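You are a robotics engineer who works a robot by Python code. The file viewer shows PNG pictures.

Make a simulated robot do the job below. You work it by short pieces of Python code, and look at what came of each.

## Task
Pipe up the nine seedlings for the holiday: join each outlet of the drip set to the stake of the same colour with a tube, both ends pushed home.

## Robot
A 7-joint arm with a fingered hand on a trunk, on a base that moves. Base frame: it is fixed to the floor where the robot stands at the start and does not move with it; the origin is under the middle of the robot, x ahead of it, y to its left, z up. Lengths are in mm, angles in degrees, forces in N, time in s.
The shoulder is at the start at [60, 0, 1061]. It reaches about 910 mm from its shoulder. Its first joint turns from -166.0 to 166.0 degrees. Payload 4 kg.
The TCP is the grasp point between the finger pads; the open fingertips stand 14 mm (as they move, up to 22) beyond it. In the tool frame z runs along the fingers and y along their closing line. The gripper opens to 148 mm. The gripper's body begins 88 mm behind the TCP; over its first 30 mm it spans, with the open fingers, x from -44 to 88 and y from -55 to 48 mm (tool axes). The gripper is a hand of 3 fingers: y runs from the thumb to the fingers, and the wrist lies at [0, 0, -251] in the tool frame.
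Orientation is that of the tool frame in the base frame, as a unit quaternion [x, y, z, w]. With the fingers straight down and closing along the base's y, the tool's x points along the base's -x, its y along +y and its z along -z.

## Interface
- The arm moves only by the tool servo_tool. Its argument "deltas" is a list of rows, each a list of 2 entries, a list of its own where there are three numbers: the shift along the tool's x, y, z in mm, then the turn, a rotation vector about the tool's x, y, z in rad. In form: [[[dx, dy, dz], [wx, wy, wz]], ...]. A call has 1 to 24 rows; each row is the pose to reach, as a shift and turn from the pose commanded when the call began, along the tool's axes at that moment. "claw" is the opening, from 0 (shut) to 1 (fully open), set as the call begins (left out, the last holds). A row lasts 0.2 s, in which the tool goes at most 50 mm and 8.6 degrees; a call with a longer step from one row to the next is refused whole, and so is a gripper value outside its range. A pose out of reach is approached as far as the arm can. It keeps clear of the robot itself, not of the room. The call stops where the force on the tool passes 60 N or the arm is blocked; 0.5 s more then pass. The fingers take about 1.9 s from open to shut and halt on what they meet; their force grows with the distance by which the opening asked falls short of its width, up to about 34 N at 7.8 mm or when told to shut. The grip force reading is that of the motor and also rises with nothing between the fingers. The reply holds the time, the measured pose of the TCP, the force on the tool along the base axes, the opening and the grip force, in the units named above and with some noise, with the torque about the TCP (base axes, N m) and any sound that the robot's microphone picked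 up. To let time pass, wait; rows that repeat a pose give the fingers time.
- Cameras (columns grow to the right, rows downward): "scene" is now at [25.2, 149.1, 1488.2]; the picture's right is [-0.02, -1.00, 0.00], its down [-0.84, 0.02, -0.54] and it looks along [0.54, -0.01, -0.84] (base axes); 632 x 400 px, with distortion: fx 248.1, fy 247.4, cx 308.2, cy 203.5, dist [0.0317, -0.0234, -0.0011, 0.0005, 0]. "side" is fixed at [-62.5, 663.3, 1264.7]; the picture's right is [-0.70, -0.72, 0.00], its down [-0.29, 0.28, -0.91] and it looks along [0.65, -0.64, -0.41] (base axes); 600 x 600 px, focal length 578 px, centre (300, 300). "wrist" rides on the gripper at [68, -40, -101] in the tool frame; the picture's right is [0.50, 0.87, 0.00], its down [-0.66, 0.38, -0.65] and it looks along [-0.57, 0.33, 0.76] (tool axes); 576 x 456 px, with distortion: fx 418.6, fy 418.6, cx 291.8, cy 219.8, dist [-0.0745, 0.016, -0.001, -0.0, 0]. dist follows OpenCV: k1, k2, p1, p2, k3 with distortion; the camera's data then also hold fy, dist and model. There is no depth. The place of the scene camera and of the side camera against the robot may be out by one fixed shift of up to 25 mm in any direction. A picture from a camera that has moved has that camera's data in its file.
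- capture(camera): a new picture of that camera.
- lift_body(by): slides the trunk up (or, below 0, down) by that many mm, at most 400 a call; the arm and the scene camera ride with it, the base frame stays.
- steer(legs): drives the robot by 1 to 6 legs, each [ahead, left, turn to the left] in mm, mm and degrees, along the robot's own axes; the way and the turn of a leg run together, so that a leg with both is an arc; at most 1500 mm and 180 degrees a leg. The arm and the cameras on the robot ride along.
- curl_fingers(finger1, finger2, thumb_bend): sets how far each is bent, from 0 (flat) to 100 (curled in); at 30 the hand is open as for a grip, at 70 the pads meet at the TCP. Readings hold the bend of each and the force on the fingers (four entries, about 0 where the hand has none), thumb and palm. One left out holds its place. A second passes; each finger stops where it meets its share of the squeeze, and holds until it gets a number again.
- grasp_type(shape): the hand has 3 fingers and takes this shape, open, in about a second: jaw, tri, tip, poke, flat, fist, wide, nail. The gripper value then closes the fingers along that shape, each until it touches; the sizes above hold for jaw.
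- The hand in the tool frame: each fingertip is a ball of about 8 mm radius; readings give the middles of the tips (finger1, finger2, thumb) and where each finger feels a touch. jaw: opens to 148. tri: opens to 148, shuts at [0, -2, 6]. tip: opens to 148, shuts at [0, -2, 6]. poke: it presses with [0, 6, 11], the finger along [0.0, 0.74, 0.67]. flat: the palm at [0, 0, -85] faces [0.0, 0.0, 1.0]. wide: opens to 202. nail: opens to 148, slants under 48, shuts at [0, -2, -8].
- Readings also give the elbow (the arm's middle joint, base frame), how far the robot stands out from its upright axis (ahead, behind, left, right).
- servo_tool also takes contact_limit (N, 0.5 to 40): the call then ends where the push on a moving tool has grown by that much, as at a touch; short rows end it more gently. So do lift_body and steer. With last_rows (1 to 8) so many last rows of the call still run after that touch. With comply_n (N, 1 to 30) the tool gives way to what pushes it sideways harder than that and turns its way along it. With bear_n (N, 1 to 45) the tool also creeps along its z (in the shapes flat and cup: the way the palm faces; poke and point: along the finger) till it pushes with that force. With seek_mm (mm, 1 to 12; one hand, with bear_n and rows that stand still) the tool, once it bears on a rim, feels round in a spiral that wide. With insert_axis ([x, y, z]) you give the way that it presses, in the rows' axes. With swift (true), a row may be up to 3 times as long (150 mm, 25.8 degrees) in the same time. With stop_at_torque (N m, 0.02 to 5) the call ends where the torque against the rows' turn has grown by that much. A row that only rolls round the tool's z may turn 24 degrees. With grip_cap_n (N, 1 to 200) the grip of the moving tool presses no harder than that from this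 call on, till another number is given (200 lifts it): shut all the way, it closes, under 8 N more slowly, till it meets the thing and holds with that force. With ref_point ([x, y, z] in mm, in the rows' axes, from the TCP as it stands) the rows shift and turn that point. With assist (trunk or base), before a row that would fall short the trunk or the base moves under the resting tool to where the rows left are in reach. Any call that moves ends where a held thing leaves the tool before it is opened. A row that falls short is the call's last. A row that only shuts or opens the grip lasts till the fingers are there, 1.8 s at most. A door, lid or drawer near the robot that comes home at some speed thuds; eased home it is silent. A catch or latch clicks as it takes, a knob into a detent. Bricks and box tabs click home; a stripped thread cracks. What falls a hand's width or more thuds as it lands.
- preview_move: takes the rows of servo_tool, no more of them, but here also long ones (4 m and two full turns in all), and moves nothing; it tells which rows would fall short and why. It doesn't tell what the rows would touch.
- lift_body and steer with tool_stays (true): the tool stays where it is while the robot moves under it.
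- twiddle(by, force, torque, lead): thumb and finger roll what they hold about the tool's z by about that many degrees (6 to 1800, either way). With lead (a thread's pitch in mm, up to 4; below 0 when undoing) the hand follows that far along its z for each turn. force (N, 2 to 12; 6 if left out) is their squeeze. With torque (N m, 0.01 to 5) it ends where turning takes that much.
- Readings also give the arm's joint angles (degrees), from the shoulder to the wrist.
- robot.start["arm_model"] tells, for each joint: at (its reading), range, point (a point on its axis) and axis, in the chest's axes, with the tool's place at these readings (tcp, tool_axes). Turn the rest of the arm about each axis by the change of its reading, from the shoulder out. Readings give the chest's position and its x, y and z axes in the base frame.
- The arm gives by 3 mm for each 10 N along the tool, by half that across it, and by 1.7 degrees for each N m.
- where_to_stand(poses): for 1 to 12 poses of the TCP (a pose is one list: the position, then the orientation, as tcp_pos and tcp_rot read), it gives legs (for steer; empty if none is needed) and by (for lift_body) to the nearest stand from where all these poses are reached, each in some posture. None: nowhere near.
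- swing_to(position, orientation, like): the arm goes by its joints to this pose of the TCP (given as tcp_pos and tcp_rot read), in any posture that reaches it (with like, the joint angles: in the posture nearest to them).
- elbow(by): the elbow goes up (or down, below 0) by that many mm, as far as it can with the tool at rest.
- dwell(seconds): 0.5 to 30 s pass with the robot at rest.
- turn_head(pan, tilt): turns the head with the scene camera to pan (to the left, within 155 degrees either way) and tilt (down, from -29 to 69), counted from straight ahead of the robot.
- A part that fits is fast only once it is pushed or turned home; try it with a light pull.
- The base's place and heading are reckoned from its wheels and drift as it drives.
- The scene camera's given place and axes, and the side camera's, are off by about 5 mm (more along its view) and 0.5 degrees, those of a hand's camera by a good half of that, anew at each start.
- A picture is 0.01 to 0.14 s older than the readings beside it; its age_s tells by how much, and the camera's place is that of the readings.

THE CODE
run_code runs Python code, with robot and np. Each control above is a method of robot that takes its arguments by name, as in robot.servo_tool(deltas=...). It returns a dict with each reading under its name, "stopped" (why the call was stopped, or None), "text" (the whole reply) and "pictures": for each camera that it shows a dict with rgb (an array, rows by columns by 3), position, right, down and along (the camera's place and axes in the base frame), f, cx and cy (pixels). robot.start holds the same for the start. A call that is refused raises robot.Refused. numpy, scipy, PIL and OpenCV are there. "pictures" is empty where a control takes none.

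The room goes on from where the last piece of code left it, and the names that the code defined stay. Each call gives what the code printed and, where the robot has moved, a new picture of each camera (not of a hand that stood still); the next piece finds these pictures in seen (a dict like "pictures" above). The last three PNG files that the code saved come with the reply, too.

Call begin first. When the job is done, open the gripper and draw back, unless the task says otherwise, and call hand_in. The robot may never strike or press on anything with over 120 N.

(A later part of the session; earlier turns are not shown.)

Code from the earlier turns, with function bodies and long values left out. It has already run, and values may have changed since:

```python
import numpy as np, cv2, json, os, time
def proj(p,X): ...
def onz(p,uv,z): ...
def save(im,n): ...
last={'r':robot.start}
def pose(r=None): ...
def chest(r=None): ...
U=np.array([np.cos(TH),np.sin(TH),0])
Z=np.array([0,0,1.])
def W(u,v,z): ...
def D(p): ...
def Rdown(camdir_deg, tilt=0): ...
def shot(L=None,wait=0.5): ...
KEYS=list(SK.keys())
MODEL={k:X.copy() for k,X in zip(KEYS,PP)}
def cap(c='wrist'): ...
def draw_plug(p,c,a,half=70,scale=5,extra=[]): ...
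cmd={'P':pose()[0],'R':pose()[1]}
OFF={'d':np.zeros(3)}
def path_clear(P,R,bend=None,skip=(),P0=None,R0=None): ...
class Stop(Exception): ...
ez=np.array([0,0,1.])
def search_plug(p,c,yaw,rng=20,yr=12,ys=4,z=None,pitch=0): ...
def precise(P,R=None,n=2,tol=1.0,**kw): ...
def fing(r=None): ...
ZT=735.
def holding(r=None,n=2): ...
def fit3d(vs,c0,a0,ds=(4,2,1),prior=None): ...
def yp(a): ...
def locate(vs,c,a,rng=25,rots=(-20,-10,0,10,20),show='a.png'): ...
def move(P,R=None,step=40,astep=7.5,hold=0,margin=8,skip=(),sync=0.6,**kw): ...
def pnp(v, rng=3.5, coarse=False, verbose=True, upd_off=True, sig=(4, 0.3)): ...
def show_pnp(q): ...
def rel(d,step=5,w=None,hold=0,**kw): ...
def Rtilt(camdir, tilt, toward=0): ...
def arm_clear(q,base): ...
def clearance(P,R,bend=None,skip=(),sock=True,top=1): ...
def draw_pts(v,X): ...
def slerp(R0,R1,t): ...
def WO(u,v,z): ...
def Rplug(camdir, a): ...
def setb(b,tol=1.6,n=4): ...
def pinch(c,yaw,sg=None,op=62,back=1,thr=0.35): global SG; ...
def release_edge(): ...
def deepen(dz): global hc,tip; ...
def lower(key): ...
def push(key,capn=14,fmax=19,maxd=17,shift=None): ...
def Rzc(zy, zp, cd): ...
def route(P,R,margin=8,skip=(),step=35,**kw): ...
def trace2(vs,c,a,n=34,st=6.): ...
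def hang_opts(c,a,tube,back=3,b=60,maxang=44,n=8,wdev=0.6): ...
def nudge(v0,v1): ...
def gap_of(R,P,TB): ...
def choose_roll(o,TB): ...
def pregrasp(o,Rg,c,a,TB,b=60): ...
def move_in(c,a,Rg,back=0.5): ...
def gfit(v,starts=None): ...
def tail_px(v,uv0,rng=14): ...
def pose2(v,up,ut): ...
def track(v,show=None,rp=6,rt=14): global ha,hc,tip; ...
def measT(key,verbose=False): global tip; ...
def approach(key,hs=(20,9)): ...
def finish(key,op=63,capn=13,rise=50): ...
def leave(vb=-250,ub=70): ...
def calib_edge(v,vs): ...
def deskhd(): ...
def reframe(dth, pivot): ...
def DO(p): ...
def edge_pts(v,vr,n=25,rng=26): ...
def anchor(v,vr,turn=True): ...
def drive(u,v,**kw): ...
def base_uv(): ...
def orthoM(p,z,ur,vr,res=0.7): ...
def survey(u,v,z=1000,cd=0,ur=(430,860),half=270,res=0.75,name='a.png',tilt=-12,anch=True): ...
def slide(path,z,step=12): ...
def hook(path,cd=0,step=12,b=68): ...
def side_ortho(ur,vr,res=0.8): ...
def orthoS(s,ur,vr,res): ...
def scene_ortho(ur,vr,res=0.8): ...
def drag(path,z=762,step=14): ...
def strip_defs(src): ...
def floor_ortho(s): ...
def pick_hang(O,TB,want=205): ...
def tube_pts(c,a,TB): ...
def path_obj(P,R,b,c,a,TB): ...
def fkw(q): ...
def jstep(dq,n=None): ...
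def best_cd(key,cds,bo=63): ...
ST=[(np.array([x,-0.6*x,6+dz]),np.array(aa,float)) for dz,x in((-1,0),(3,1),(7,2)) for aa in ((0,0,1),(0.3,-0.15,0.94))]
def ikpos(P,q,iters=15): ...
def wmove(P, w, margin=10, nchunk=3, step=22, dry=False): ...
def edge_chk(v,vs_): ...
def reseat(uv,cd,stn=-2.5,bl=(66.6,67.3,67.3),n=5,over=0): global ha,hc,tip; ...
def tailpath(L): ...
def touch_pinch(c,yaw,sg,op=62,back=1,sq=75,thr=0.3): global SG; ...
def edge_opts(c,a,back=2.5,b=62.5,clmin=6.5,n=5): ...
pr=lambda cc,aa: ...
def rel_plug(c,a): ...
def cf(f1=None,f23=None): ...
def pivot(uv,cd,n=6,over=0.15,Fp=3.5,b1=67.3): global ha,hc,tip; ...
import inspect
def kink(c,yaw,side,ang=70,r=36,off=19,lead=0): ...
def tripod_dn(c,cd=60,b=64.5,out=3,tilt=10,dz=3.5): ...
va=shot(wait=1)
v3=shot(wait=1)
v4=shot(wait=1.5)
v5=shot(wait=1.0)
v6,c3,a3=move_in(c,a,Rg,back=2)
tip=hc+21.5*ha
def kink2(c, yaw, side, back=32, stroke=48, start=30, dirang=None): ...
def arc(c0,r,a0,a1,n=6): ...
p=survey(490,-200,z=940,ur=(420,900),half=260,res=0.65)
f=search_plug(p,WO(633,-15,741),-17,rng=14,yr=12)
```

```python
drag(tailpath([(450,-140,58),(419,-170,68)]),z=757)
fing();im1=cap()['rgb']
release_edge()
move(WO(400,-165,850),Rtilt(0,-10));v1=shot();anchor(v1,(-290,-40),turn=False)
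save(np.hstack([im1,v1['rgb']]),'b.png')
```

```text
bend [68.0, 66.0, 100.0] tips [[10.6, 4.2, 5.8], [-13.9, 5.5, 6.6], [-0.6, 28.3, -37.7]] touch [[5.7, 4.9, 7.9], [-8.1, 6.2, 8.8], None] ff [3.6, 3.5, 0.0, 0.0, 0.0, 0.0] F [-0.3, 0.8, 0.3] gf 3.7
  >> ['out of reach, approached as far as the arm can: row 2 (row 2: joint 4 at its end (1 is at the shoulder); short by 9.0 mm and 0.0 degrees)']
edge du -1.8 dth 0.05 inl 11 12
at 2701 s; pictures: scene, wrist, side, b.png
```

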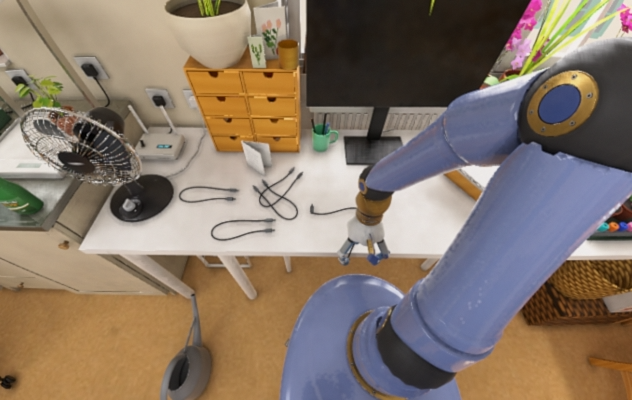

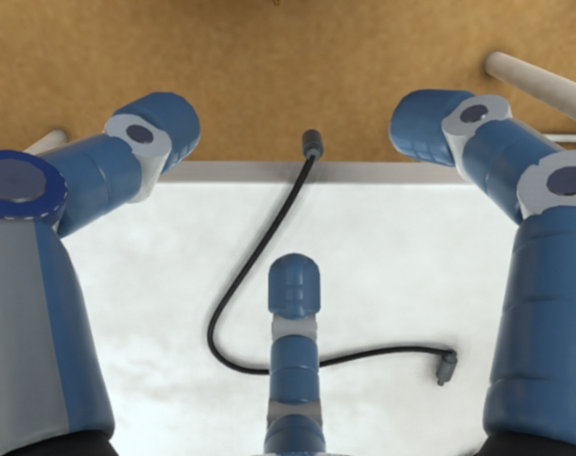

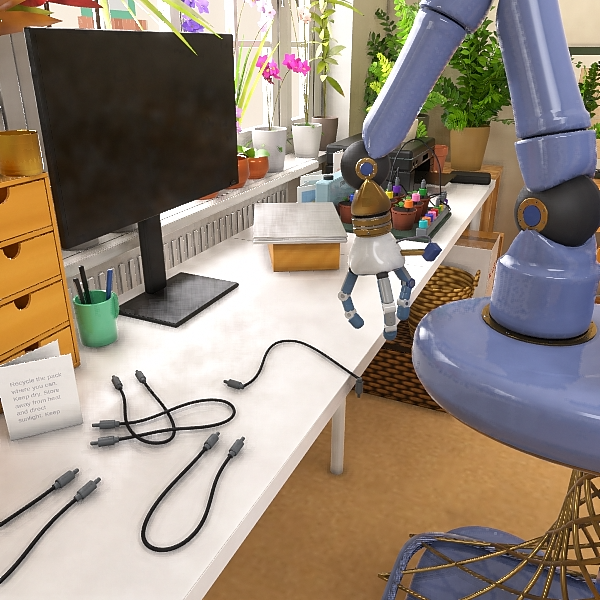

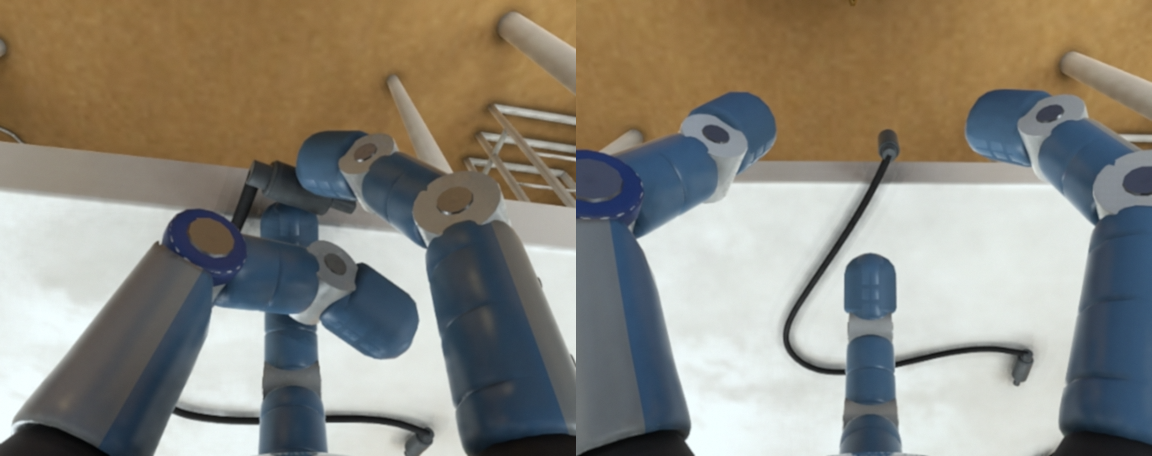

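```python
c0=onz(v1,(312,143),718);uu,vv=DO(c0)[:2];print(uu,vv)
drive(20,-230)
def find_dangle(uu,vv):
    move(WO(400,vv-5,850),Rtilt(0,-10));v1=shot();anchor(v1,(vv-125,vv+125),turn=False)
    move(WO(uu-30,vv+12,792),Rtilt(25,-5));va=shot()
    move(WO(uu-20,vv-15,785),Rtilt(-10,0));vb=shot()
    c,a,s=locate([v1,va,vb],WO(uu,vv,719),-Z,rng=20,rots=(-10,0,10))
    anchor(vb,(vv-90,vv+90),turn=False);print(DO(c),a)
    save(orthoM(vb,ZT+2,(400,560),(vv-100,vv+100),res=0.4),'b.png');return c,a
c,a=find_dangle(uu,vv)
for t in (0,5,10):
    R=Rtilt(60,t);print(t,clearance(c+Z*3.5-U*3-R.apply(6*ez),R,[64.5]*3))
```

```text
432.0495313226339 -153.4376324806261
base [  58.62 -210.16] 17.6 None
edge du 2.0 dth 0.19 inl 9 10
locate [0.91, 0.81, 0.71] [array([ 1.1, -0.5]), array([-1.2, -0.7]), array([0. , 0.9])] -> [ 467.6  -134.69  724.3 ] [ 10.6 -87.3] 0.6
edge du 0.6 dth 0.07 inl 12 14
[ 429.78 -154.06  724.3 ] [ 0.04  0.02 -1.  ]
0 (4.1, 'desk', 'f1_2')
5 (5.2, 'desk', 'f1_2')
10 (6.4, 'desk', 'f1_2')
at 2707 s; pictures: scene, wrist, side, a.png, b.png
```

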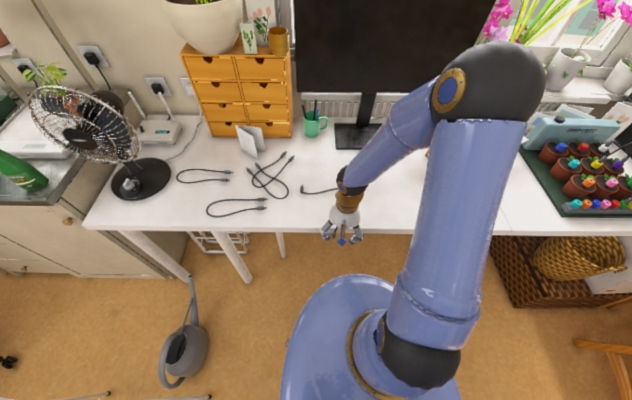

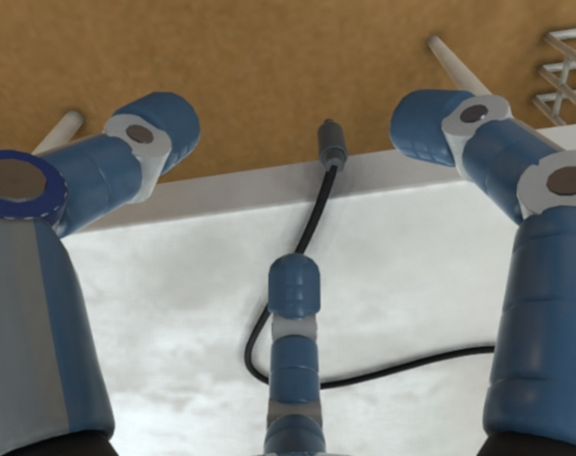

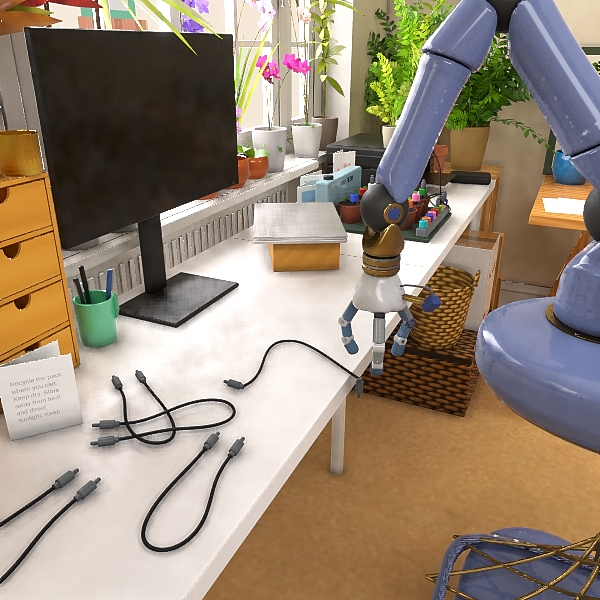

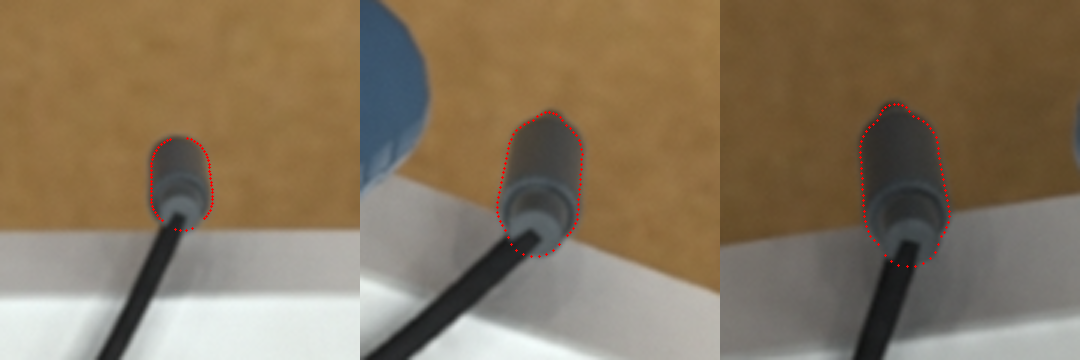

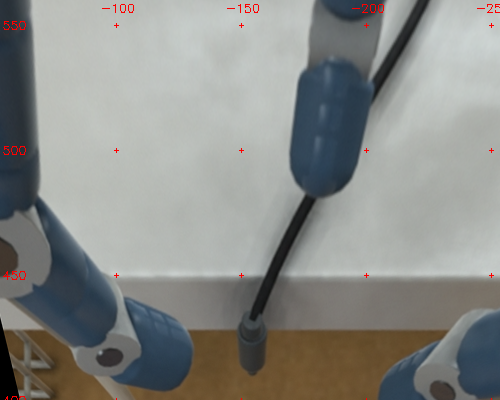

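```python
vb=seen['wrist'] if False else cap();c=onz(vb,proj(vb,c),722.5);print(DO(c))
move(WO(425,-154,790),Rtilt(60,5))
v=tripod_dn(c,tilt=5,out=2,b=64)
hc,ha,s=gfit(v,ST)
```

```text
[ 430.85 -154.05  722.5 ]
clear (2.4, 'desk', 'f1_2')
None [ 1.54 -1.13  0.72]
  bend [68.0, 67.0, 67.0] tips [[9.6, 6.4, 6.3], [-11.8, 6.2, 7.0], [0.2, -12.8, 6.1]] touch [[4.8, 2.5, 7.6], [-6.4, 3.1, 6.2], [-1.2, -7.2, 6.5]] ff [2.7, 4.6, 0.0, 0.0, 4.2, 0.1] F [-0.3, 0.2, 0.0] gf 4.0
hc [-0.45 -0.95 12.42] ha [0.13 0.04 0.99] tilt 8 s 0.35 stations [-4.4 -6.5 -6.7] d [13.1 12.9 11.7]
at 2720 s; pictures: scene, wrist, side, a.png
```

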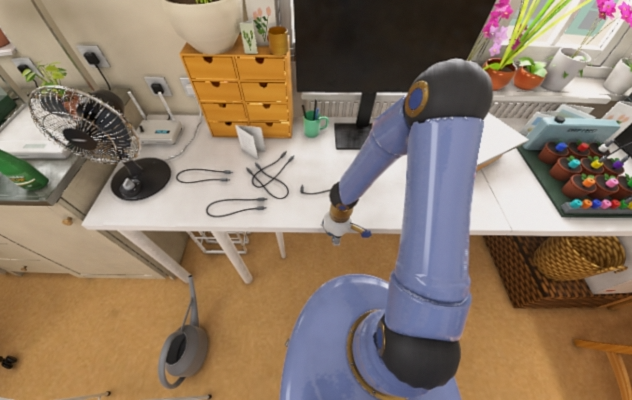

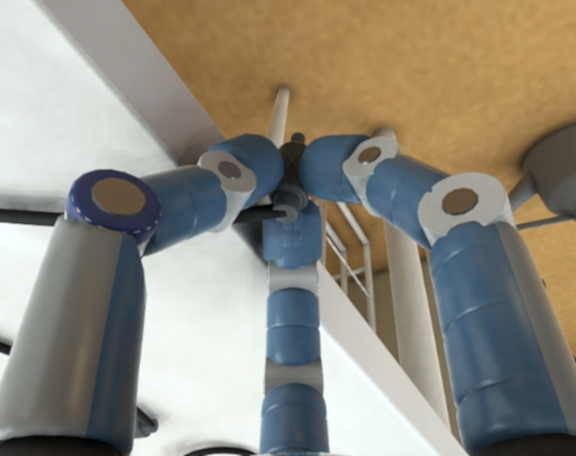

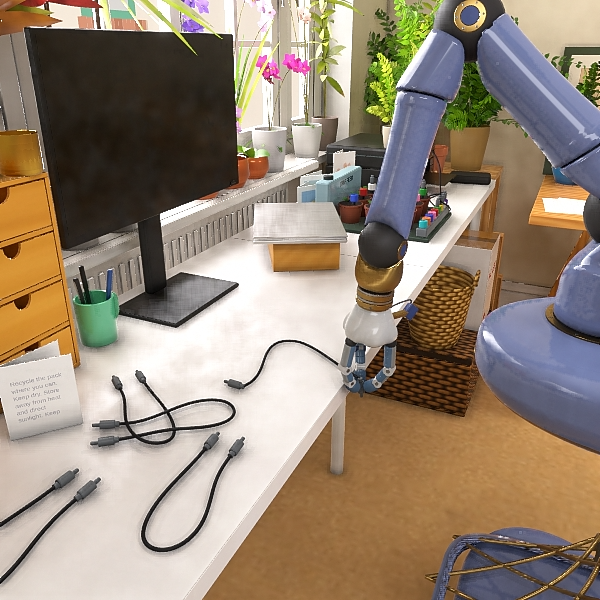

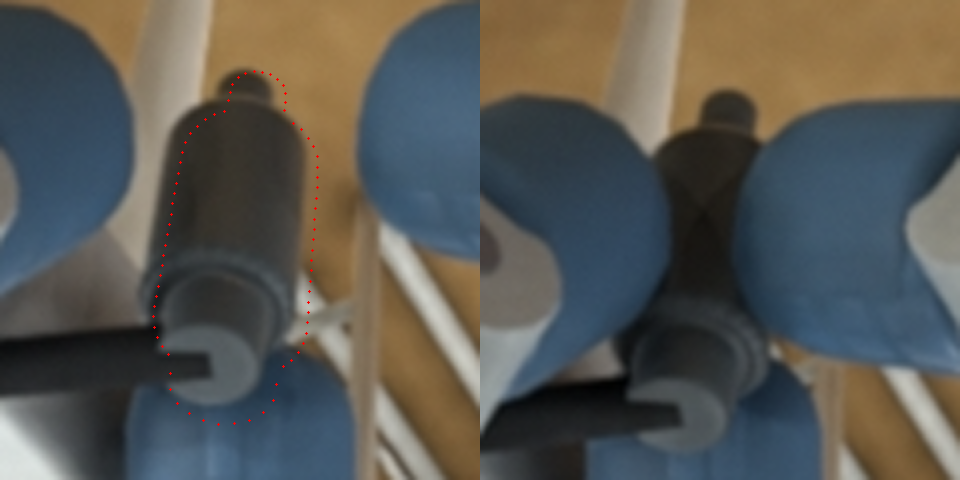

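```python
def carry(key,uu,vv):
    global hc,ha,tip,v
    rel(Z*40-U*5,step=8)
    move(WO(uu,vv,900),Rdown(30),step=25);move(WO(400,vv-30,1135),Rdown(0),step=25);fing()
    move(WO(360,base_uv()[1]+40,1135),Rdown(-30),step=25)
    drive(0,-949);fing();print(base_uv(),DO(pose()[0]))
    if not holding(n=3): raise Stop('lost')
    vk=D(MODEL[key])[1]
    move(WO(400,vk+10,1010),Rdown(-90),step=25);v=shot(wait=1)
carry('o_red',430,-154)
OFF['d']=W(25,20,0)
q,n=pnp(v,coarse=True);print(D(OFF['d']),DO(pose()[0]))
```

```text
bend [69.0, 67.0, 68.0] tips [[10.4, 4.8, 5.5], [-10.2, 6.5, 7.5], [0.2, -12.8, 6.1]] touch [[4.4, 2.2, 5.8], [-5.8, 3.5, 5.1], [-1.1, -7.0, 6.2]] ff [4.9, 6.1, 0.0, 0.0, 5.6, 0.0] F [-0.7, 0.2, -0.9] gf 4.4
base [  40.78 -915.62] 17.2 None
  bend [68.0, 67.0, 68.0] tips [[10.2, 5.0, 5.1], [-11.2, 7.5, 6.1], [0.2, -12.8, 6.1]] touch [[5.5, 2.7, 6.7], [-5.8, 3.0, 5.9], [-0.8, -6.4, 5.9]] ff [3.6, 4.7, 0.1, 0.1, 4.4, 0.0] F [0.0, 0.5, 0.0] gf 3.6
[   2.97 -934.99] [ 340.45 -902.13 1134.1 ]
coarse [27. 28.  0.] 2.4
pnp n 1 inl 1 med 0.02 dx [-1.81  3.6  -0.15] [0.1  0.11 0.21]
[27. 28.  0.] [  410.52 -1091.15  1008.3 ]
at 2738 s; pictures: scene, wrist, side
```

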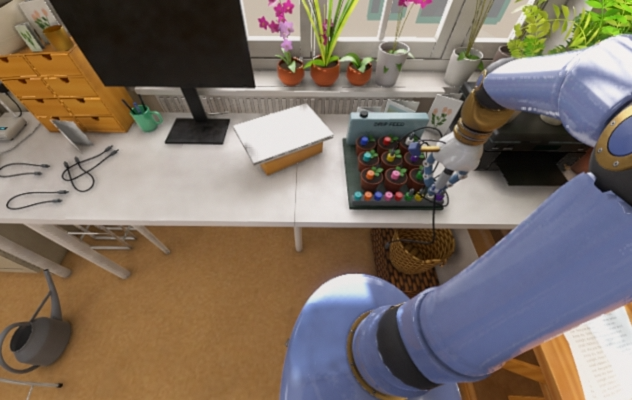

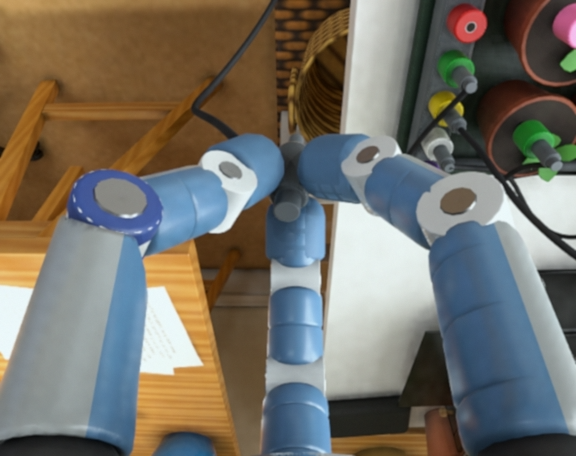

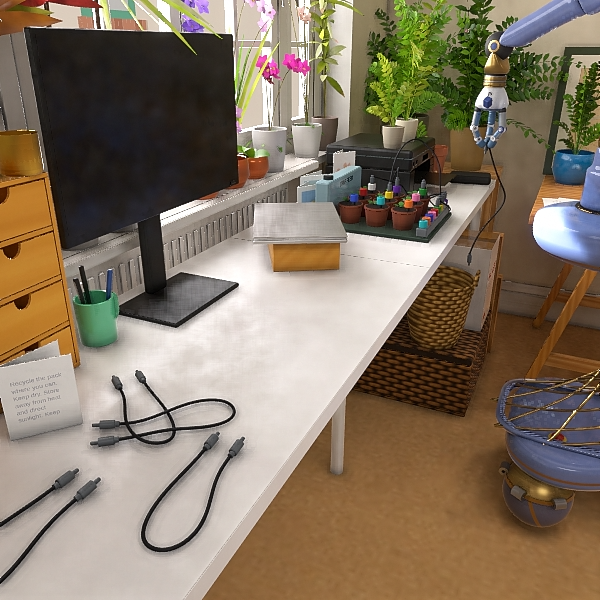

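```python
key='o_red'
route(WO(430,-1050,905),Rdown(-120),step=25);route(WO(505,-1045,880),Rdown(-140),step=20)
v=shot(wait=1);q,n=pnp(v);print(D(OFF['d']))
hc,ha,s=gfit(v,[(hc,ha)]);tip=hc+21.5*ha;track(v,show='a.png')
best_cd(key,range(-200,-140,8))
```

```text
pnp n 2 inl 2 med 0.15 dx [ 5.64 -3.25  0.84] [ 0.16 -0.27 -2.25]
[22.77 30.09  0.  ]
hc [-0.35 -1.15 13.23] ha [0.1  0.04 0.99] tilt 6 s 0.41 stations [-6.8 -6.9 -7.6] d [13.  12.5 11.4]
track 0.63 0.71 hc [-0.52 -0.9  13.72] ha [0.08 0.05 1.  ] d [13.  12.3 11.6] st [-7.4 -7.2 -8.1]
-200 [(-3.3, 'o_green', 'f0_2'), (7.8, 'pots', 'f2_2')] (-6.9, 'o_green', 'f0_2') [ 21.   6.  45. 115.] 0.0
-192 [(-1.4, 'o_green', 'f0_2'), (9.0, 'pots', 'f2_2')] (-4.4, 'o_green', 'f0_2') [ 22.   3.  46. 110.] 0.0
-184 [(1.3, 'o_green', 'f0_2'), (10.3, 'pots', 'f2_2')] (-0.4, 'o_green', 'f0_2') [ 24.   1.  46. 104.] 0.0
-176 [(4.4, 'o_green', 'f0_2'), (8.9, 'pots', 'f0_2')] (3.9, 'o_green', 'f0_2') [25. -2. 47. 98.] 0.0
-168 [(6.9, 'pots', 'f0_2'), (7.7, 'o_green', 'f0_2')] (2.3, 'pots', 'f0_2') [25. -4. 48. 92.] 0.0
-160 [(5.1, 'pots', 'f0_2'), (11.1, 'o_green', 'f0_2')] (-0.1, 'pots', 'f0_2') [26. -6. 49. 86.] 0.0
-152 [(3.7, 'pots', 'f0_2'), (13.7, 'o_green', 'f1_2')] (-2.1, 'pots', 'f0_2') [26. -8. 49. 80.] 0.0
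-144 [(2.6, 'pots', 'f0_2'), (11.1, 'o_green', 'f1_2')] (-3.6, 'pots', 'f0_2') [ 27. -10.  50.  73.] 0.0
at 2745 s; pictures: scene, wrist, side, a.png
```

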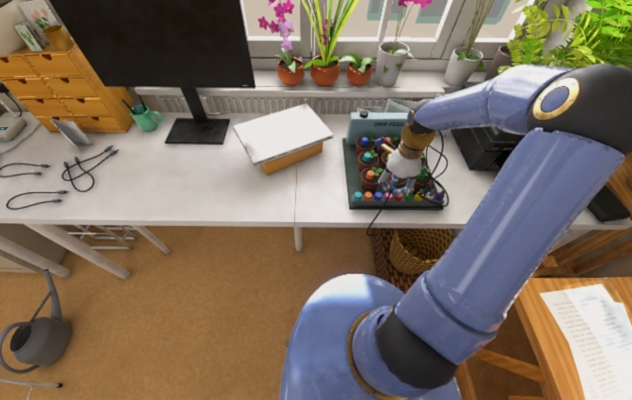

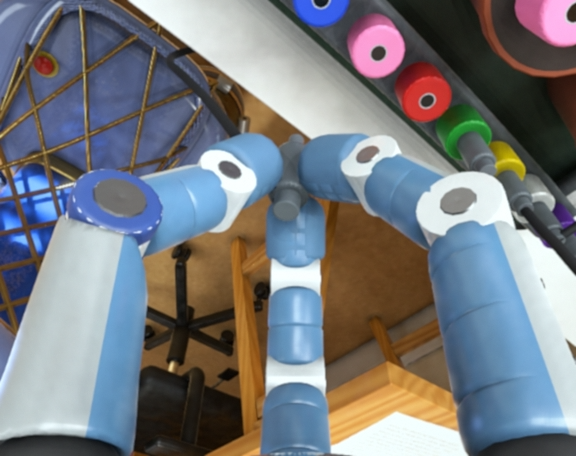

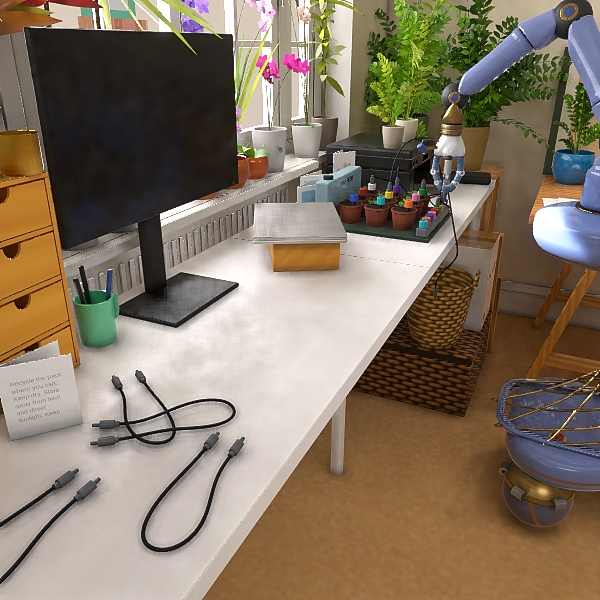

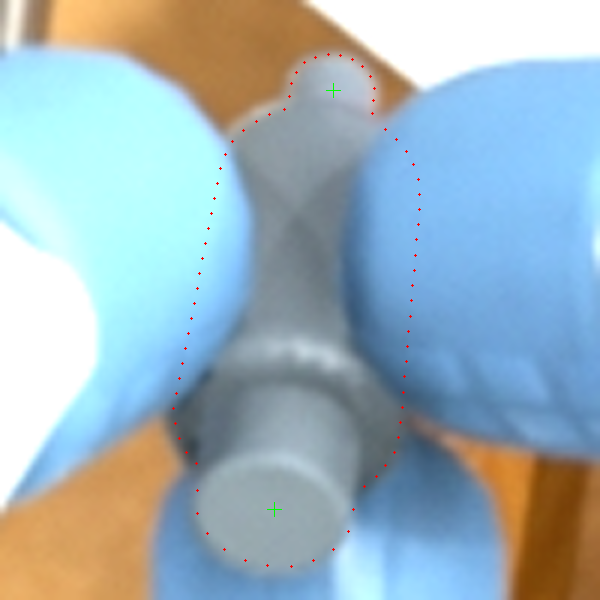

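```python
Rr=Rplug(-172,ha)
route(MODEL[key]+OFF['d']+Z*48-Rr.apply(tip),Rr,step=15,margin=4)
v=shot();q,n=pnp(v);q,n=pnp(v);print(D(OFF['d']),list(q['det']));fing()
save(show_pnp(q) if False else draw_pts(q,np.array([MODEL[k] for k in KEYS])),'a.png')
```

```text
pnp: no holes
pnp: no holes
Traceback (most recent call last):
  File "code336", line 3, in <module>
    v=shot();q,n=pnp(v);q,n=pnp(v);print(D(OFF['d']),list(q['det']));fing()
                                                          ~^^^^^^^
KeyError: 'det'
at 2748 s; pictures: scene, wrist, side
```

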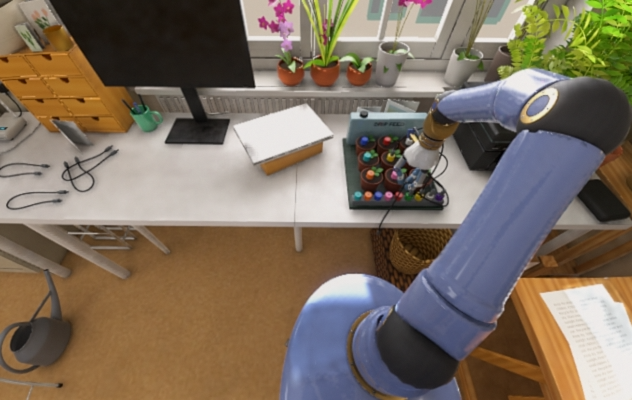

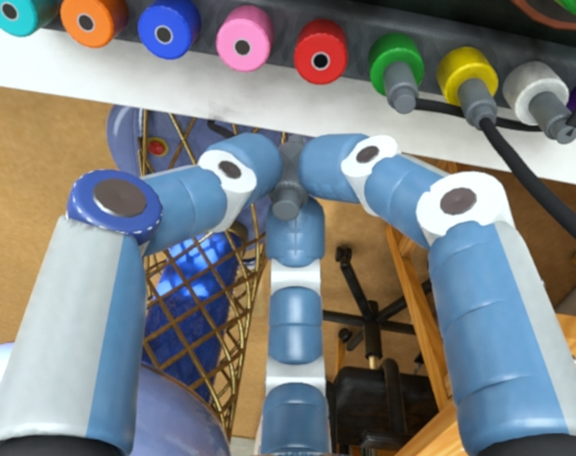

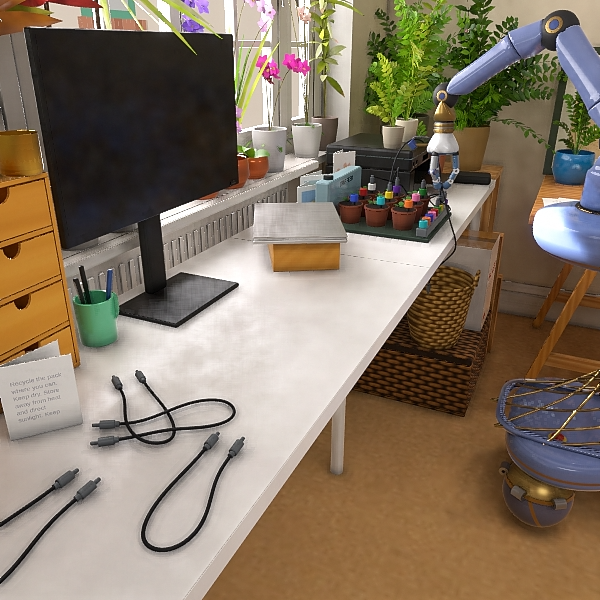

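```python
q,n=pnp(v,coarse=True);q,n=pnp(v);print(D(OFF['d']),list(q['det']));fing()
save(draw_pts(q,np.array([MODEL[k] for k in KEYS])),'a.png');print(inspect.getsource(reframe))
```

```text
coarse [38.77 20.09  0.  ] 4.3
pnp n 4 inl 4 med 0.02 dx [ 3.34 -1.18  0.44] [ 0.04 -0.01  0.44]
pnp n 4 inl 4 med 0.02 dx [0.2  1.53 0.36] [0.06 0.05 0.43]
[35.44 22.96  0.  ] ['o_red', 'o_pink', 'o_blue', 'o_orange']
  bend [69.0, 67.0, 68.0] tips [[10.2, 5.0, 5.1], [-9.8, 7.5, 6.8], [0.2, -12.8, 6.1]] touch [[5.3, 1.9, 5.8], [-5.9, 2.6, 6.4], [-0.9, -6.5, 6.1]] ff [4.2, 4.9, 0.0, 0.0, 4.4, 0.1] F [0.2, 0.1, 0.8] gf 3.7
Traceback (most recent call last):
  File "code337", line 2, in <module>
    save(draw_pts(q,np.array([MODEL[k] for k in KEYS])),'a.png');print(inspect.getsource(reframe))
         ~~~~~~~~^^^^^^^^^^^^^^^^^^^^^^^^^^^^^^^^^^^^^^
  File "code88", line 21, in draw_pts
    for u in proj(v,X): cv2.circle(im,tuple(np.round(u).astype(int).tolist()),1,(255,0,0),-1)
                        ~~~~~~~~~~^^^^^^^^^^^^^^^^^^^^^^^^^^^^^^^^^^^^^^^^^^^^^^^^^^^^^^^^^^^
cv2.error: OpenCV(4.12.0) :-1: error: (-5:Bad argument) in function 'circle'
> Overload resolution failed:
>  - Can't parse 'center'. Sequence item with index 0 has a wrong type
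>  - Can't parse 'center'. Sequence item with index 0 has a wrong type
at 2748 s; pictures: none, as the robot has not moved
```

```python
route(MODEL[key]+OFF['d']+Z*35-Rr.apply(tip),Rr,step=10,margin=4)
d=approach(key)
```

```text
track 0.82 0.77 hc [-0.46 -0.89 13.5 ] ha [0.09 0.06 0.99] d [13.  12.4 11.5] st [-7. -7. -8.]
  pin-hole [-1.39 -0.81 34.73] tilt [ 0.3 -0.5] n 4 True F [0.38, -0.21, -0.02]
clear at home (7.8, 'o_green', 'f0_2')
track 0.72 0.78 hc [-0.72 -1.02 13.53] ha [0.07 0.05 1.  ] d [13.2 12.4 11.5] st [-7.3 -6.9 -8. ]
  pin-hole [ 0.27  0.16 19.34] tilt [-0.8  0.8] n 4 True F [0.08, 0.52, -0.33]
track 0.64 0.8 hc [-0.65 -1.07 13.67] ha [0.08 0.05 1.  ] d [13.2 12.4 11.5] st [-7.3 -7.2 -8. ]
  pin-hole [-0.75  0.36  8.57] tilt [ 0.6 -0. ] n 4 True F [-0.03, -0.11, -0.31]
depth -2.6 None [-0.93, -0.47, 0.15]
  bend [69.0, 67.0, 68.0] tips [[10.2, 5.0, 5.1], [-9.8, 7.1, 6.4], [0.2, -12.8, 6.1]] touch [[5.1, 2.7, 5.4], [-6.9, 3.7, 5.7], [-1.4, -7.3, 5.4]] ff [3.8, 5.0, 0.0, 0.0, 4.1, 0.0] F [-0.7, -1.7, 0.1] gf 4.6
at 2757 s; pictures: scene, wrist, side, a.png
```

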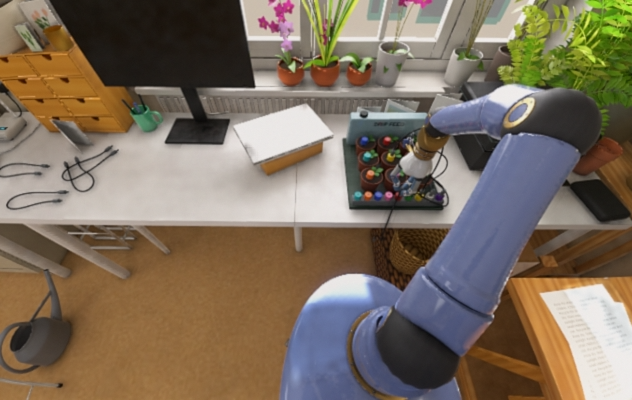

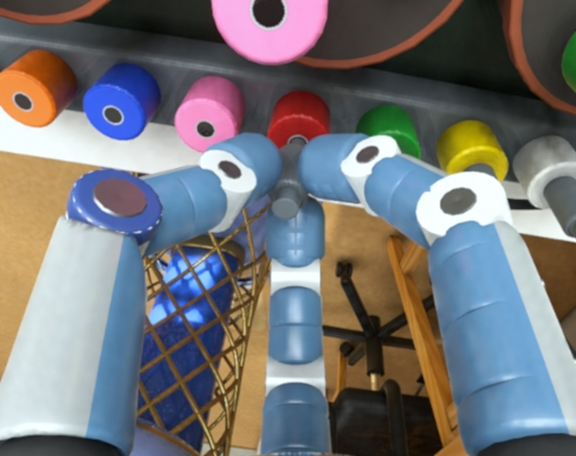

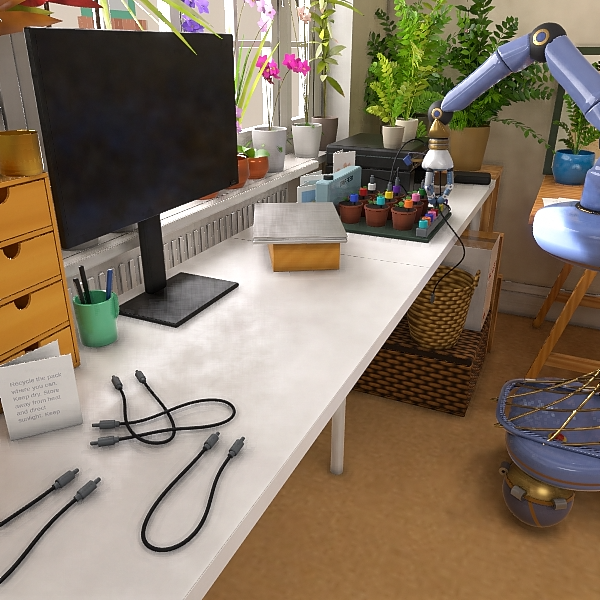

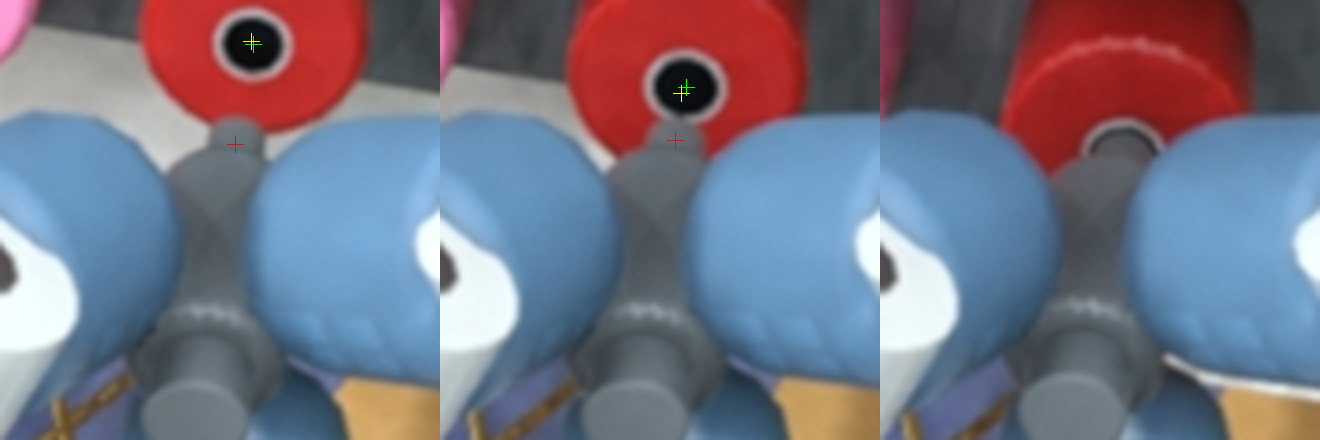

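```python
ok=finish(key,op=63.5);print(ok,last['r']['contact_force'])
```

```text
2.0 dz 1.8 F [-0.7 -0.1  2.4] [10.6, 12.3] 11.9 [69.0, 68.0, 68.0]  
3.5 dz 2.8 F [0.1 0.6 3.9] [11.5, 13.3] 12.9 [69.0, 68.0, 68.0]  
5.0 dz 3.2 F [-0.9  0.3  4.6] [11.6, 13.4] 13.0 [69.0, 68.0, 68.0]  
6.5 dz 4.2 F [-0.5  0.6  6.4] [12.0, 13.8] 13.7 [69.0, 68.0, 68.0]  
8.0 dz 7.5 F [0.1 0.3 8.7] [12.7, 13.8] 14.3 [69.0, 68.0, 68.0]  
9.5 dz 8.0 F [-0.6  0.4  9.6] [12.5, 14.1] 14.4 [69.0, 68.0, 68.0]  
11.0 dz 8.0 F [-0.2  0.1  8.3] [12.6, 14.1] 14.2 [69.0, 68.0, 68.0]  
  >> ['heard: snap']
12.5 dz 10.6 F [-0.7 -0.2  7.8] [12.6, 14.3] 14.1 [69.0, 68.0, 68.0] SNAP 
14.0 dz 11.1 F [0.7 0.1 8.5] [13.1, 13.9] 14.4 [69.0, 68.0, 68.0] SNAP 
15.5 dz 11.5 F [-0.3 -0.2 12. ] [13.1, 14.6] 14.6 [70.0, 68.0, 68.0] SNAP 
17.0 dz 12.6 F [-1.2 -0.4 15. ] [13.6, 15.3] 15.2 [70.0, 68.0, 68.0] SNAP 
F [-0.55, -0.56, 0.56]
rise None
True [-0.7, 0.6, 0.0]
at 2773 s; pictures: scene, wrist, side, a.png
```

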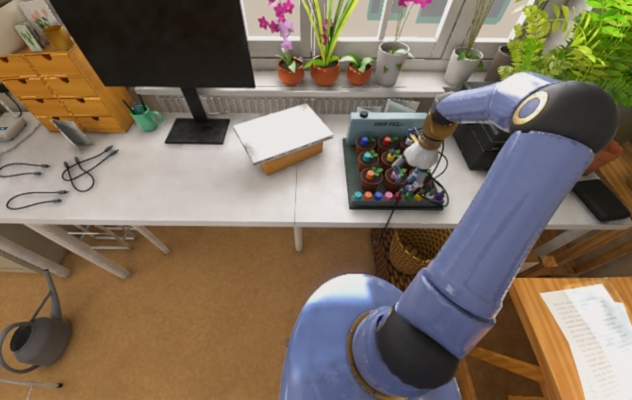

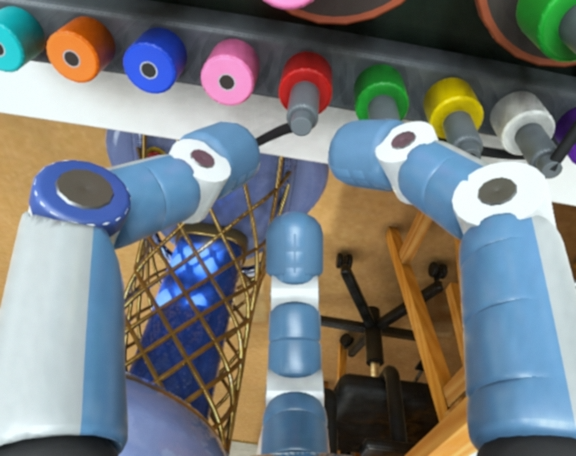

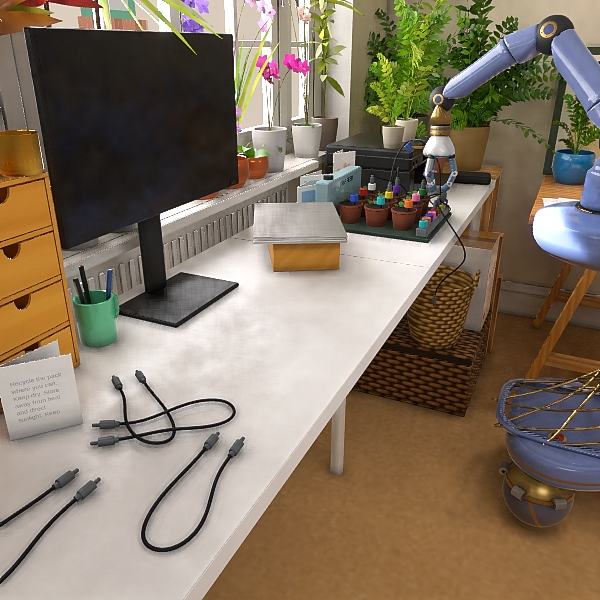

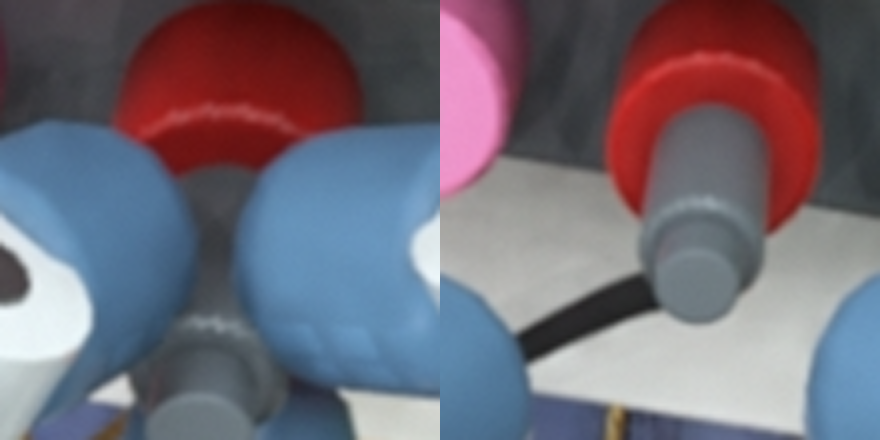

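```python
def hang_views(vk,exit=True):
    global va,vb
    if exit:
        rel(W(-20,25,25),step=10,contact_limit=4);move(WO(420,vk+65,900),cmd['R'],step=20)
        move(WO(370,vk+65,900),Rdown(-90));move(WO(370,vk+65,900),Rtilt(-10,10))
    drive(-40,vk+275);setb([56]*3)
    move(WO(370,vk+80,880),Rtilt(-10,10))
    route(WO(360,vk+75,730),Rzc(-28,-66,-10));va=shot(wait=1)
    route(WO(355,vk+120,660),Rzc(-35,-58,-30));vb=shot(wait=1)
    save(np.hstack([va['rgb'],vb['rgb']]),'b.png')
hang_views(-1092)
Xm=WO(500,-1080,498);print(proj(va,Xm),proj(vb,Xm))
```

```text
base [  -0.32 -807.37] 17.3 None
[286.33  50.52] [277.96  87.74]
at 2791 s; pictures: scene, wrist, side, b.png
```

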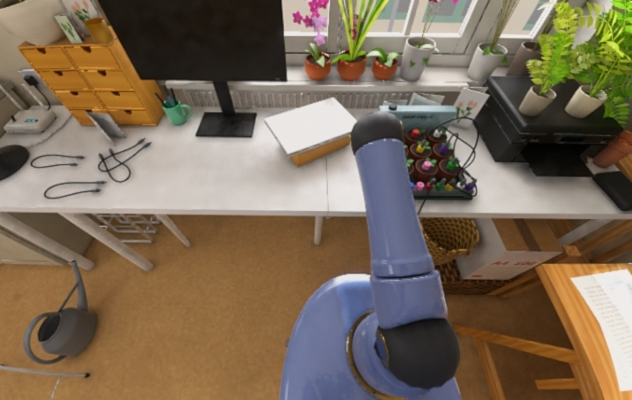

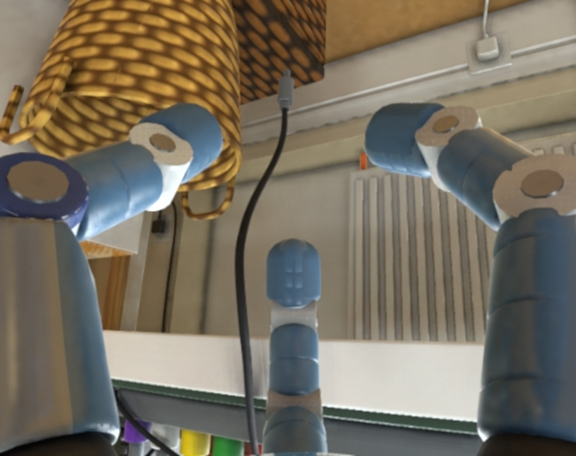

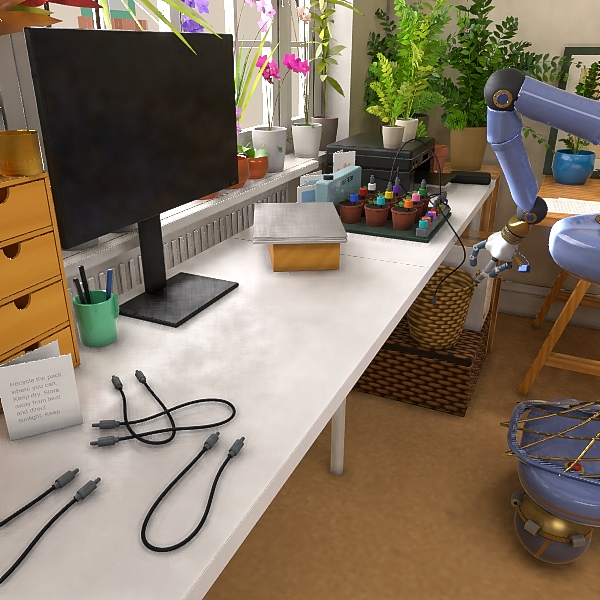

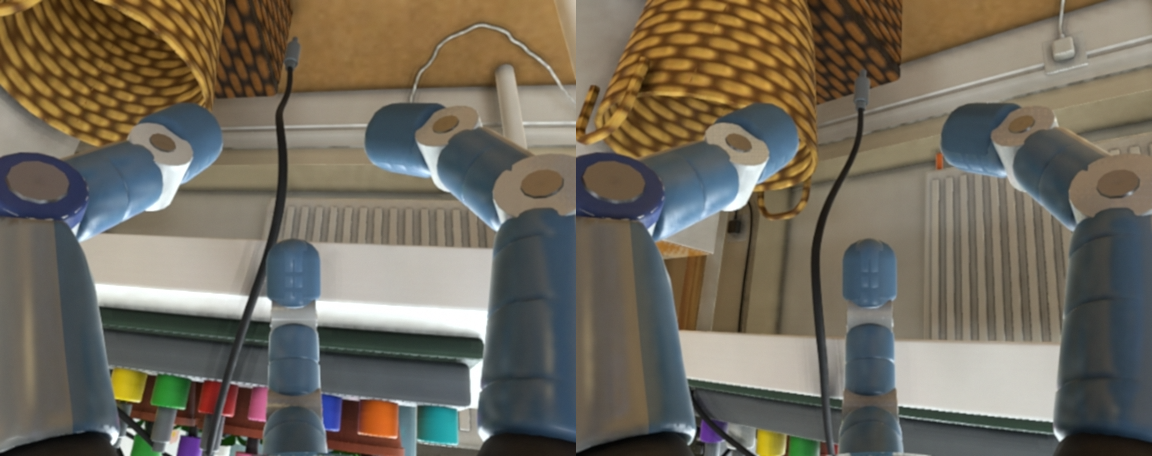

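```python
c,a,s=locate([va,vb],Xm,-Z,rng=25);print(DO(c))
TB=trace2([va,vb],c,a,n=40);print(DO(TB[::5]).round())
O=hang_opts(c,a,TB,b=60,back=1.5,wdev=1.2,maxang=54,n=40)
for o in O[:30:3]: print(round(o[0],1),o[1:6])
o,Rg=pick_hang(O,TB)
print(last['r']['joint angles'],DO(np.array(last['r']['elbow'])),arm_clear(np.array(last['r']['joint angles']),chest()))
```

```text
locate [0.88, 0.72] [array([0.1, 0.1]), array([-0.1, -0.1])] -> [  540.03 -1053.2    498.16] [-14.1 -82.2] 0.61
[  504.65 -1075.71   498.16]
[[  502. -1075.   515.]
 [  498. -1071.   545.]
 [  486. -1070.   572.]
 [  468. -1065.   596.]
 [  449. -1058.   618.]
 [  432. -1051.   641.]
 [  421. -1043.   667.]
 [  421. -1040.   697.]
 [  421. -1041.   727.]]
7.7 (11.9, 46.0, 4.0, 30.0, array([ 30.9, -54.9]))
7.7 (11.9, 66.7, 4.0, 30.0, array([ 30.9, -54.9]))
7.4 (20.4, 44.0, 9.1, 33.0, array([ 31.8, -52. ]))
7.4 (20.4, 64.9, 9.1, 33.0, array([ 31.8, -52. ]))
6.6 (20.4, 61.7, 4.2, 33.0, array([ 31.8, -52. ]))
5.5 (33.0, 60.6, 3.1, 33.0, array([ 23.1, -51.1]))
5.5 (33.0, 59.5, 3.1, 33.0, array([ 23.1, -51.1]))
4.0 (11.9, 62.5, 0.2, 30.0, array([ 30.9, -54.9]))
3.9 (23.5, 55.4, -2.1, 30.0, array([ 22.4, -54.1]))
3.9 (23.5, 66.1, -2.1, 30.0, array([ 22.4, -54.1]))
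pick 7.2 (11.9, 51.8, 4.0, 30.0, array([ 30.9, -54.9])) gap 210 [  36.   93.   -9.   67.  -93.  -40. -110.] 0.0 (13.6, 'desk', 'cuff') ((21, 'desk'), 106) [0.36 0.35 0.87]
[-9.3, 64.4, -22.1, 140.0, -0.5, -48.9, -25.9] [ 337.47 -790.5  1167.  ] ((195, 'desk'), -27)
at 2791 s; pictures: a.png
```

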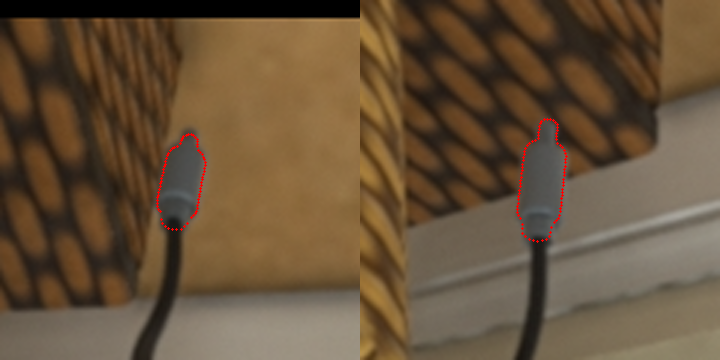

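```python
def armok(lim=12):
    ac=arm_clear(np.array(last['r']['joint angles']),chest());print(last['r']['joint angles'],ac)
    if ac[0][0]<lim: raise Stop('arm close')
def hang_go(maxang=42):
    global c,a,TB,o,Rg,v3,v4,v5,v6
    Pp=pregrasp(o,Rg,c,a,TB);cv=DO(c)[1]
    P1=WO(385,cv-6,600);R1=slerp(cmd['R'],Rg,0.6);P2=Pp+W(-35,-12,22)
    po=path_obj(P1,R1,56,c,a,TB);print('po',po)
    if po<3: raise Stop('tube in way')
    move(P1,R1,step=25,astep=6);v3=shot(wait=1);armok()
    po=path_obj(P2,Rg,56,c,a,TB);print('po',po)
    if po<3: raise Stop('tube in way')
    move(P2,Rg,step=20,astep=6);v4=shot(wait=1.5);armok(40)
    c,a,s=locate([vb,v3,v4],c,a,rng=12,show='b.png');print(DO(c))
    if s<0.35: raise Stop('poor')
    TB=trace2([vb,v3,v4],c,a,n=34)
    O=hang_opts(c,a,TB,b=60,back=1.5,wdev=1.2,maxang=maxang,n=10);o,Rg=pick_hang(O,TB);Pp=pregrasp(o,Rg,c,a,TB)
    po=path_obj(Pp,Rg,56,c,a,TB);print('po',po,path_clear(Pp,Rg))
    if po<2 or (cmd['R'].inv()*Rg).magnitude()>0.6: raise Stop('check')
    setb([60]*3);precise(Pp,Rg,step=15);v5=shot(wait=1.0);armok(25)
    c,a,s=fit3d([v3,v4,v5],c,a,ds=(2,1));print(DO(c),yp(a),s)
    v6,c3,a3=move_in(c,a,Rg,back=2);armok(5)
    save(np.hstack([draw_plug(v5,c,a,60,4),draw_plug(v6,c3,a3,60,4)]),'a.png')
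hang_go()
```

```text
pregrasp [ -0.  -0. -42.] 8.7 16.7
po 23.7
[-1.6, 102.3, -51.3, 113.2, -29.3, -89.9, -69.4] ((165, 'desk'), 13)
po 26.1
[8.2, 105.0, -58.0, 83.5, -50.2, -82.9, -105.1] ((80, 'desk'), 75)
locate [0.75, 0.44, 0.68] [array([-0.2,  0.1]), array([0.3, 1.7]), array([ 1.2, -1.6])] -> [  538.56 -1052.31   500.71] [ 51.6 -87.3] 0.6
[  503.18 -1074.82   500.71]
pick 7.1 (13.5, 54.7, 5.3, 33.0, array([ 31.4, -54.5])) gap 202 [  37.   93.   -8.   67.  -94.  -40. -109.] 0.0 (14.5, 'desk', 'cuff') ((23, 'desk'), 107) [0.32 0.44 0.84]
pregrasp [  0.   0. -42.] 9.5 17.6
po 15.9 (17.6, 'desk', 'cuff')
[9.4, 104.2, -53.6, 76.5, -52.7, -75.8, -100.6] ((44, 'desk'), 80)
[  502.3  -1075.64   500.97] [ 59.7 -85.9] 0.5712774395942688
off [-0.97 -0.05  2.46] axis [0.27 0.46 0.84] 0.68 None
off [-0.54  0.43  0.48] axis [0.29 0.46 0.84] 0.68 None
[11.8, 106.8, -49.1, 67.2, -54.5, -68.6, -99.1] ((23, 'desk'), 70)
at 2808 s; pictures: scene, wrist, side, b.png, a.png
```

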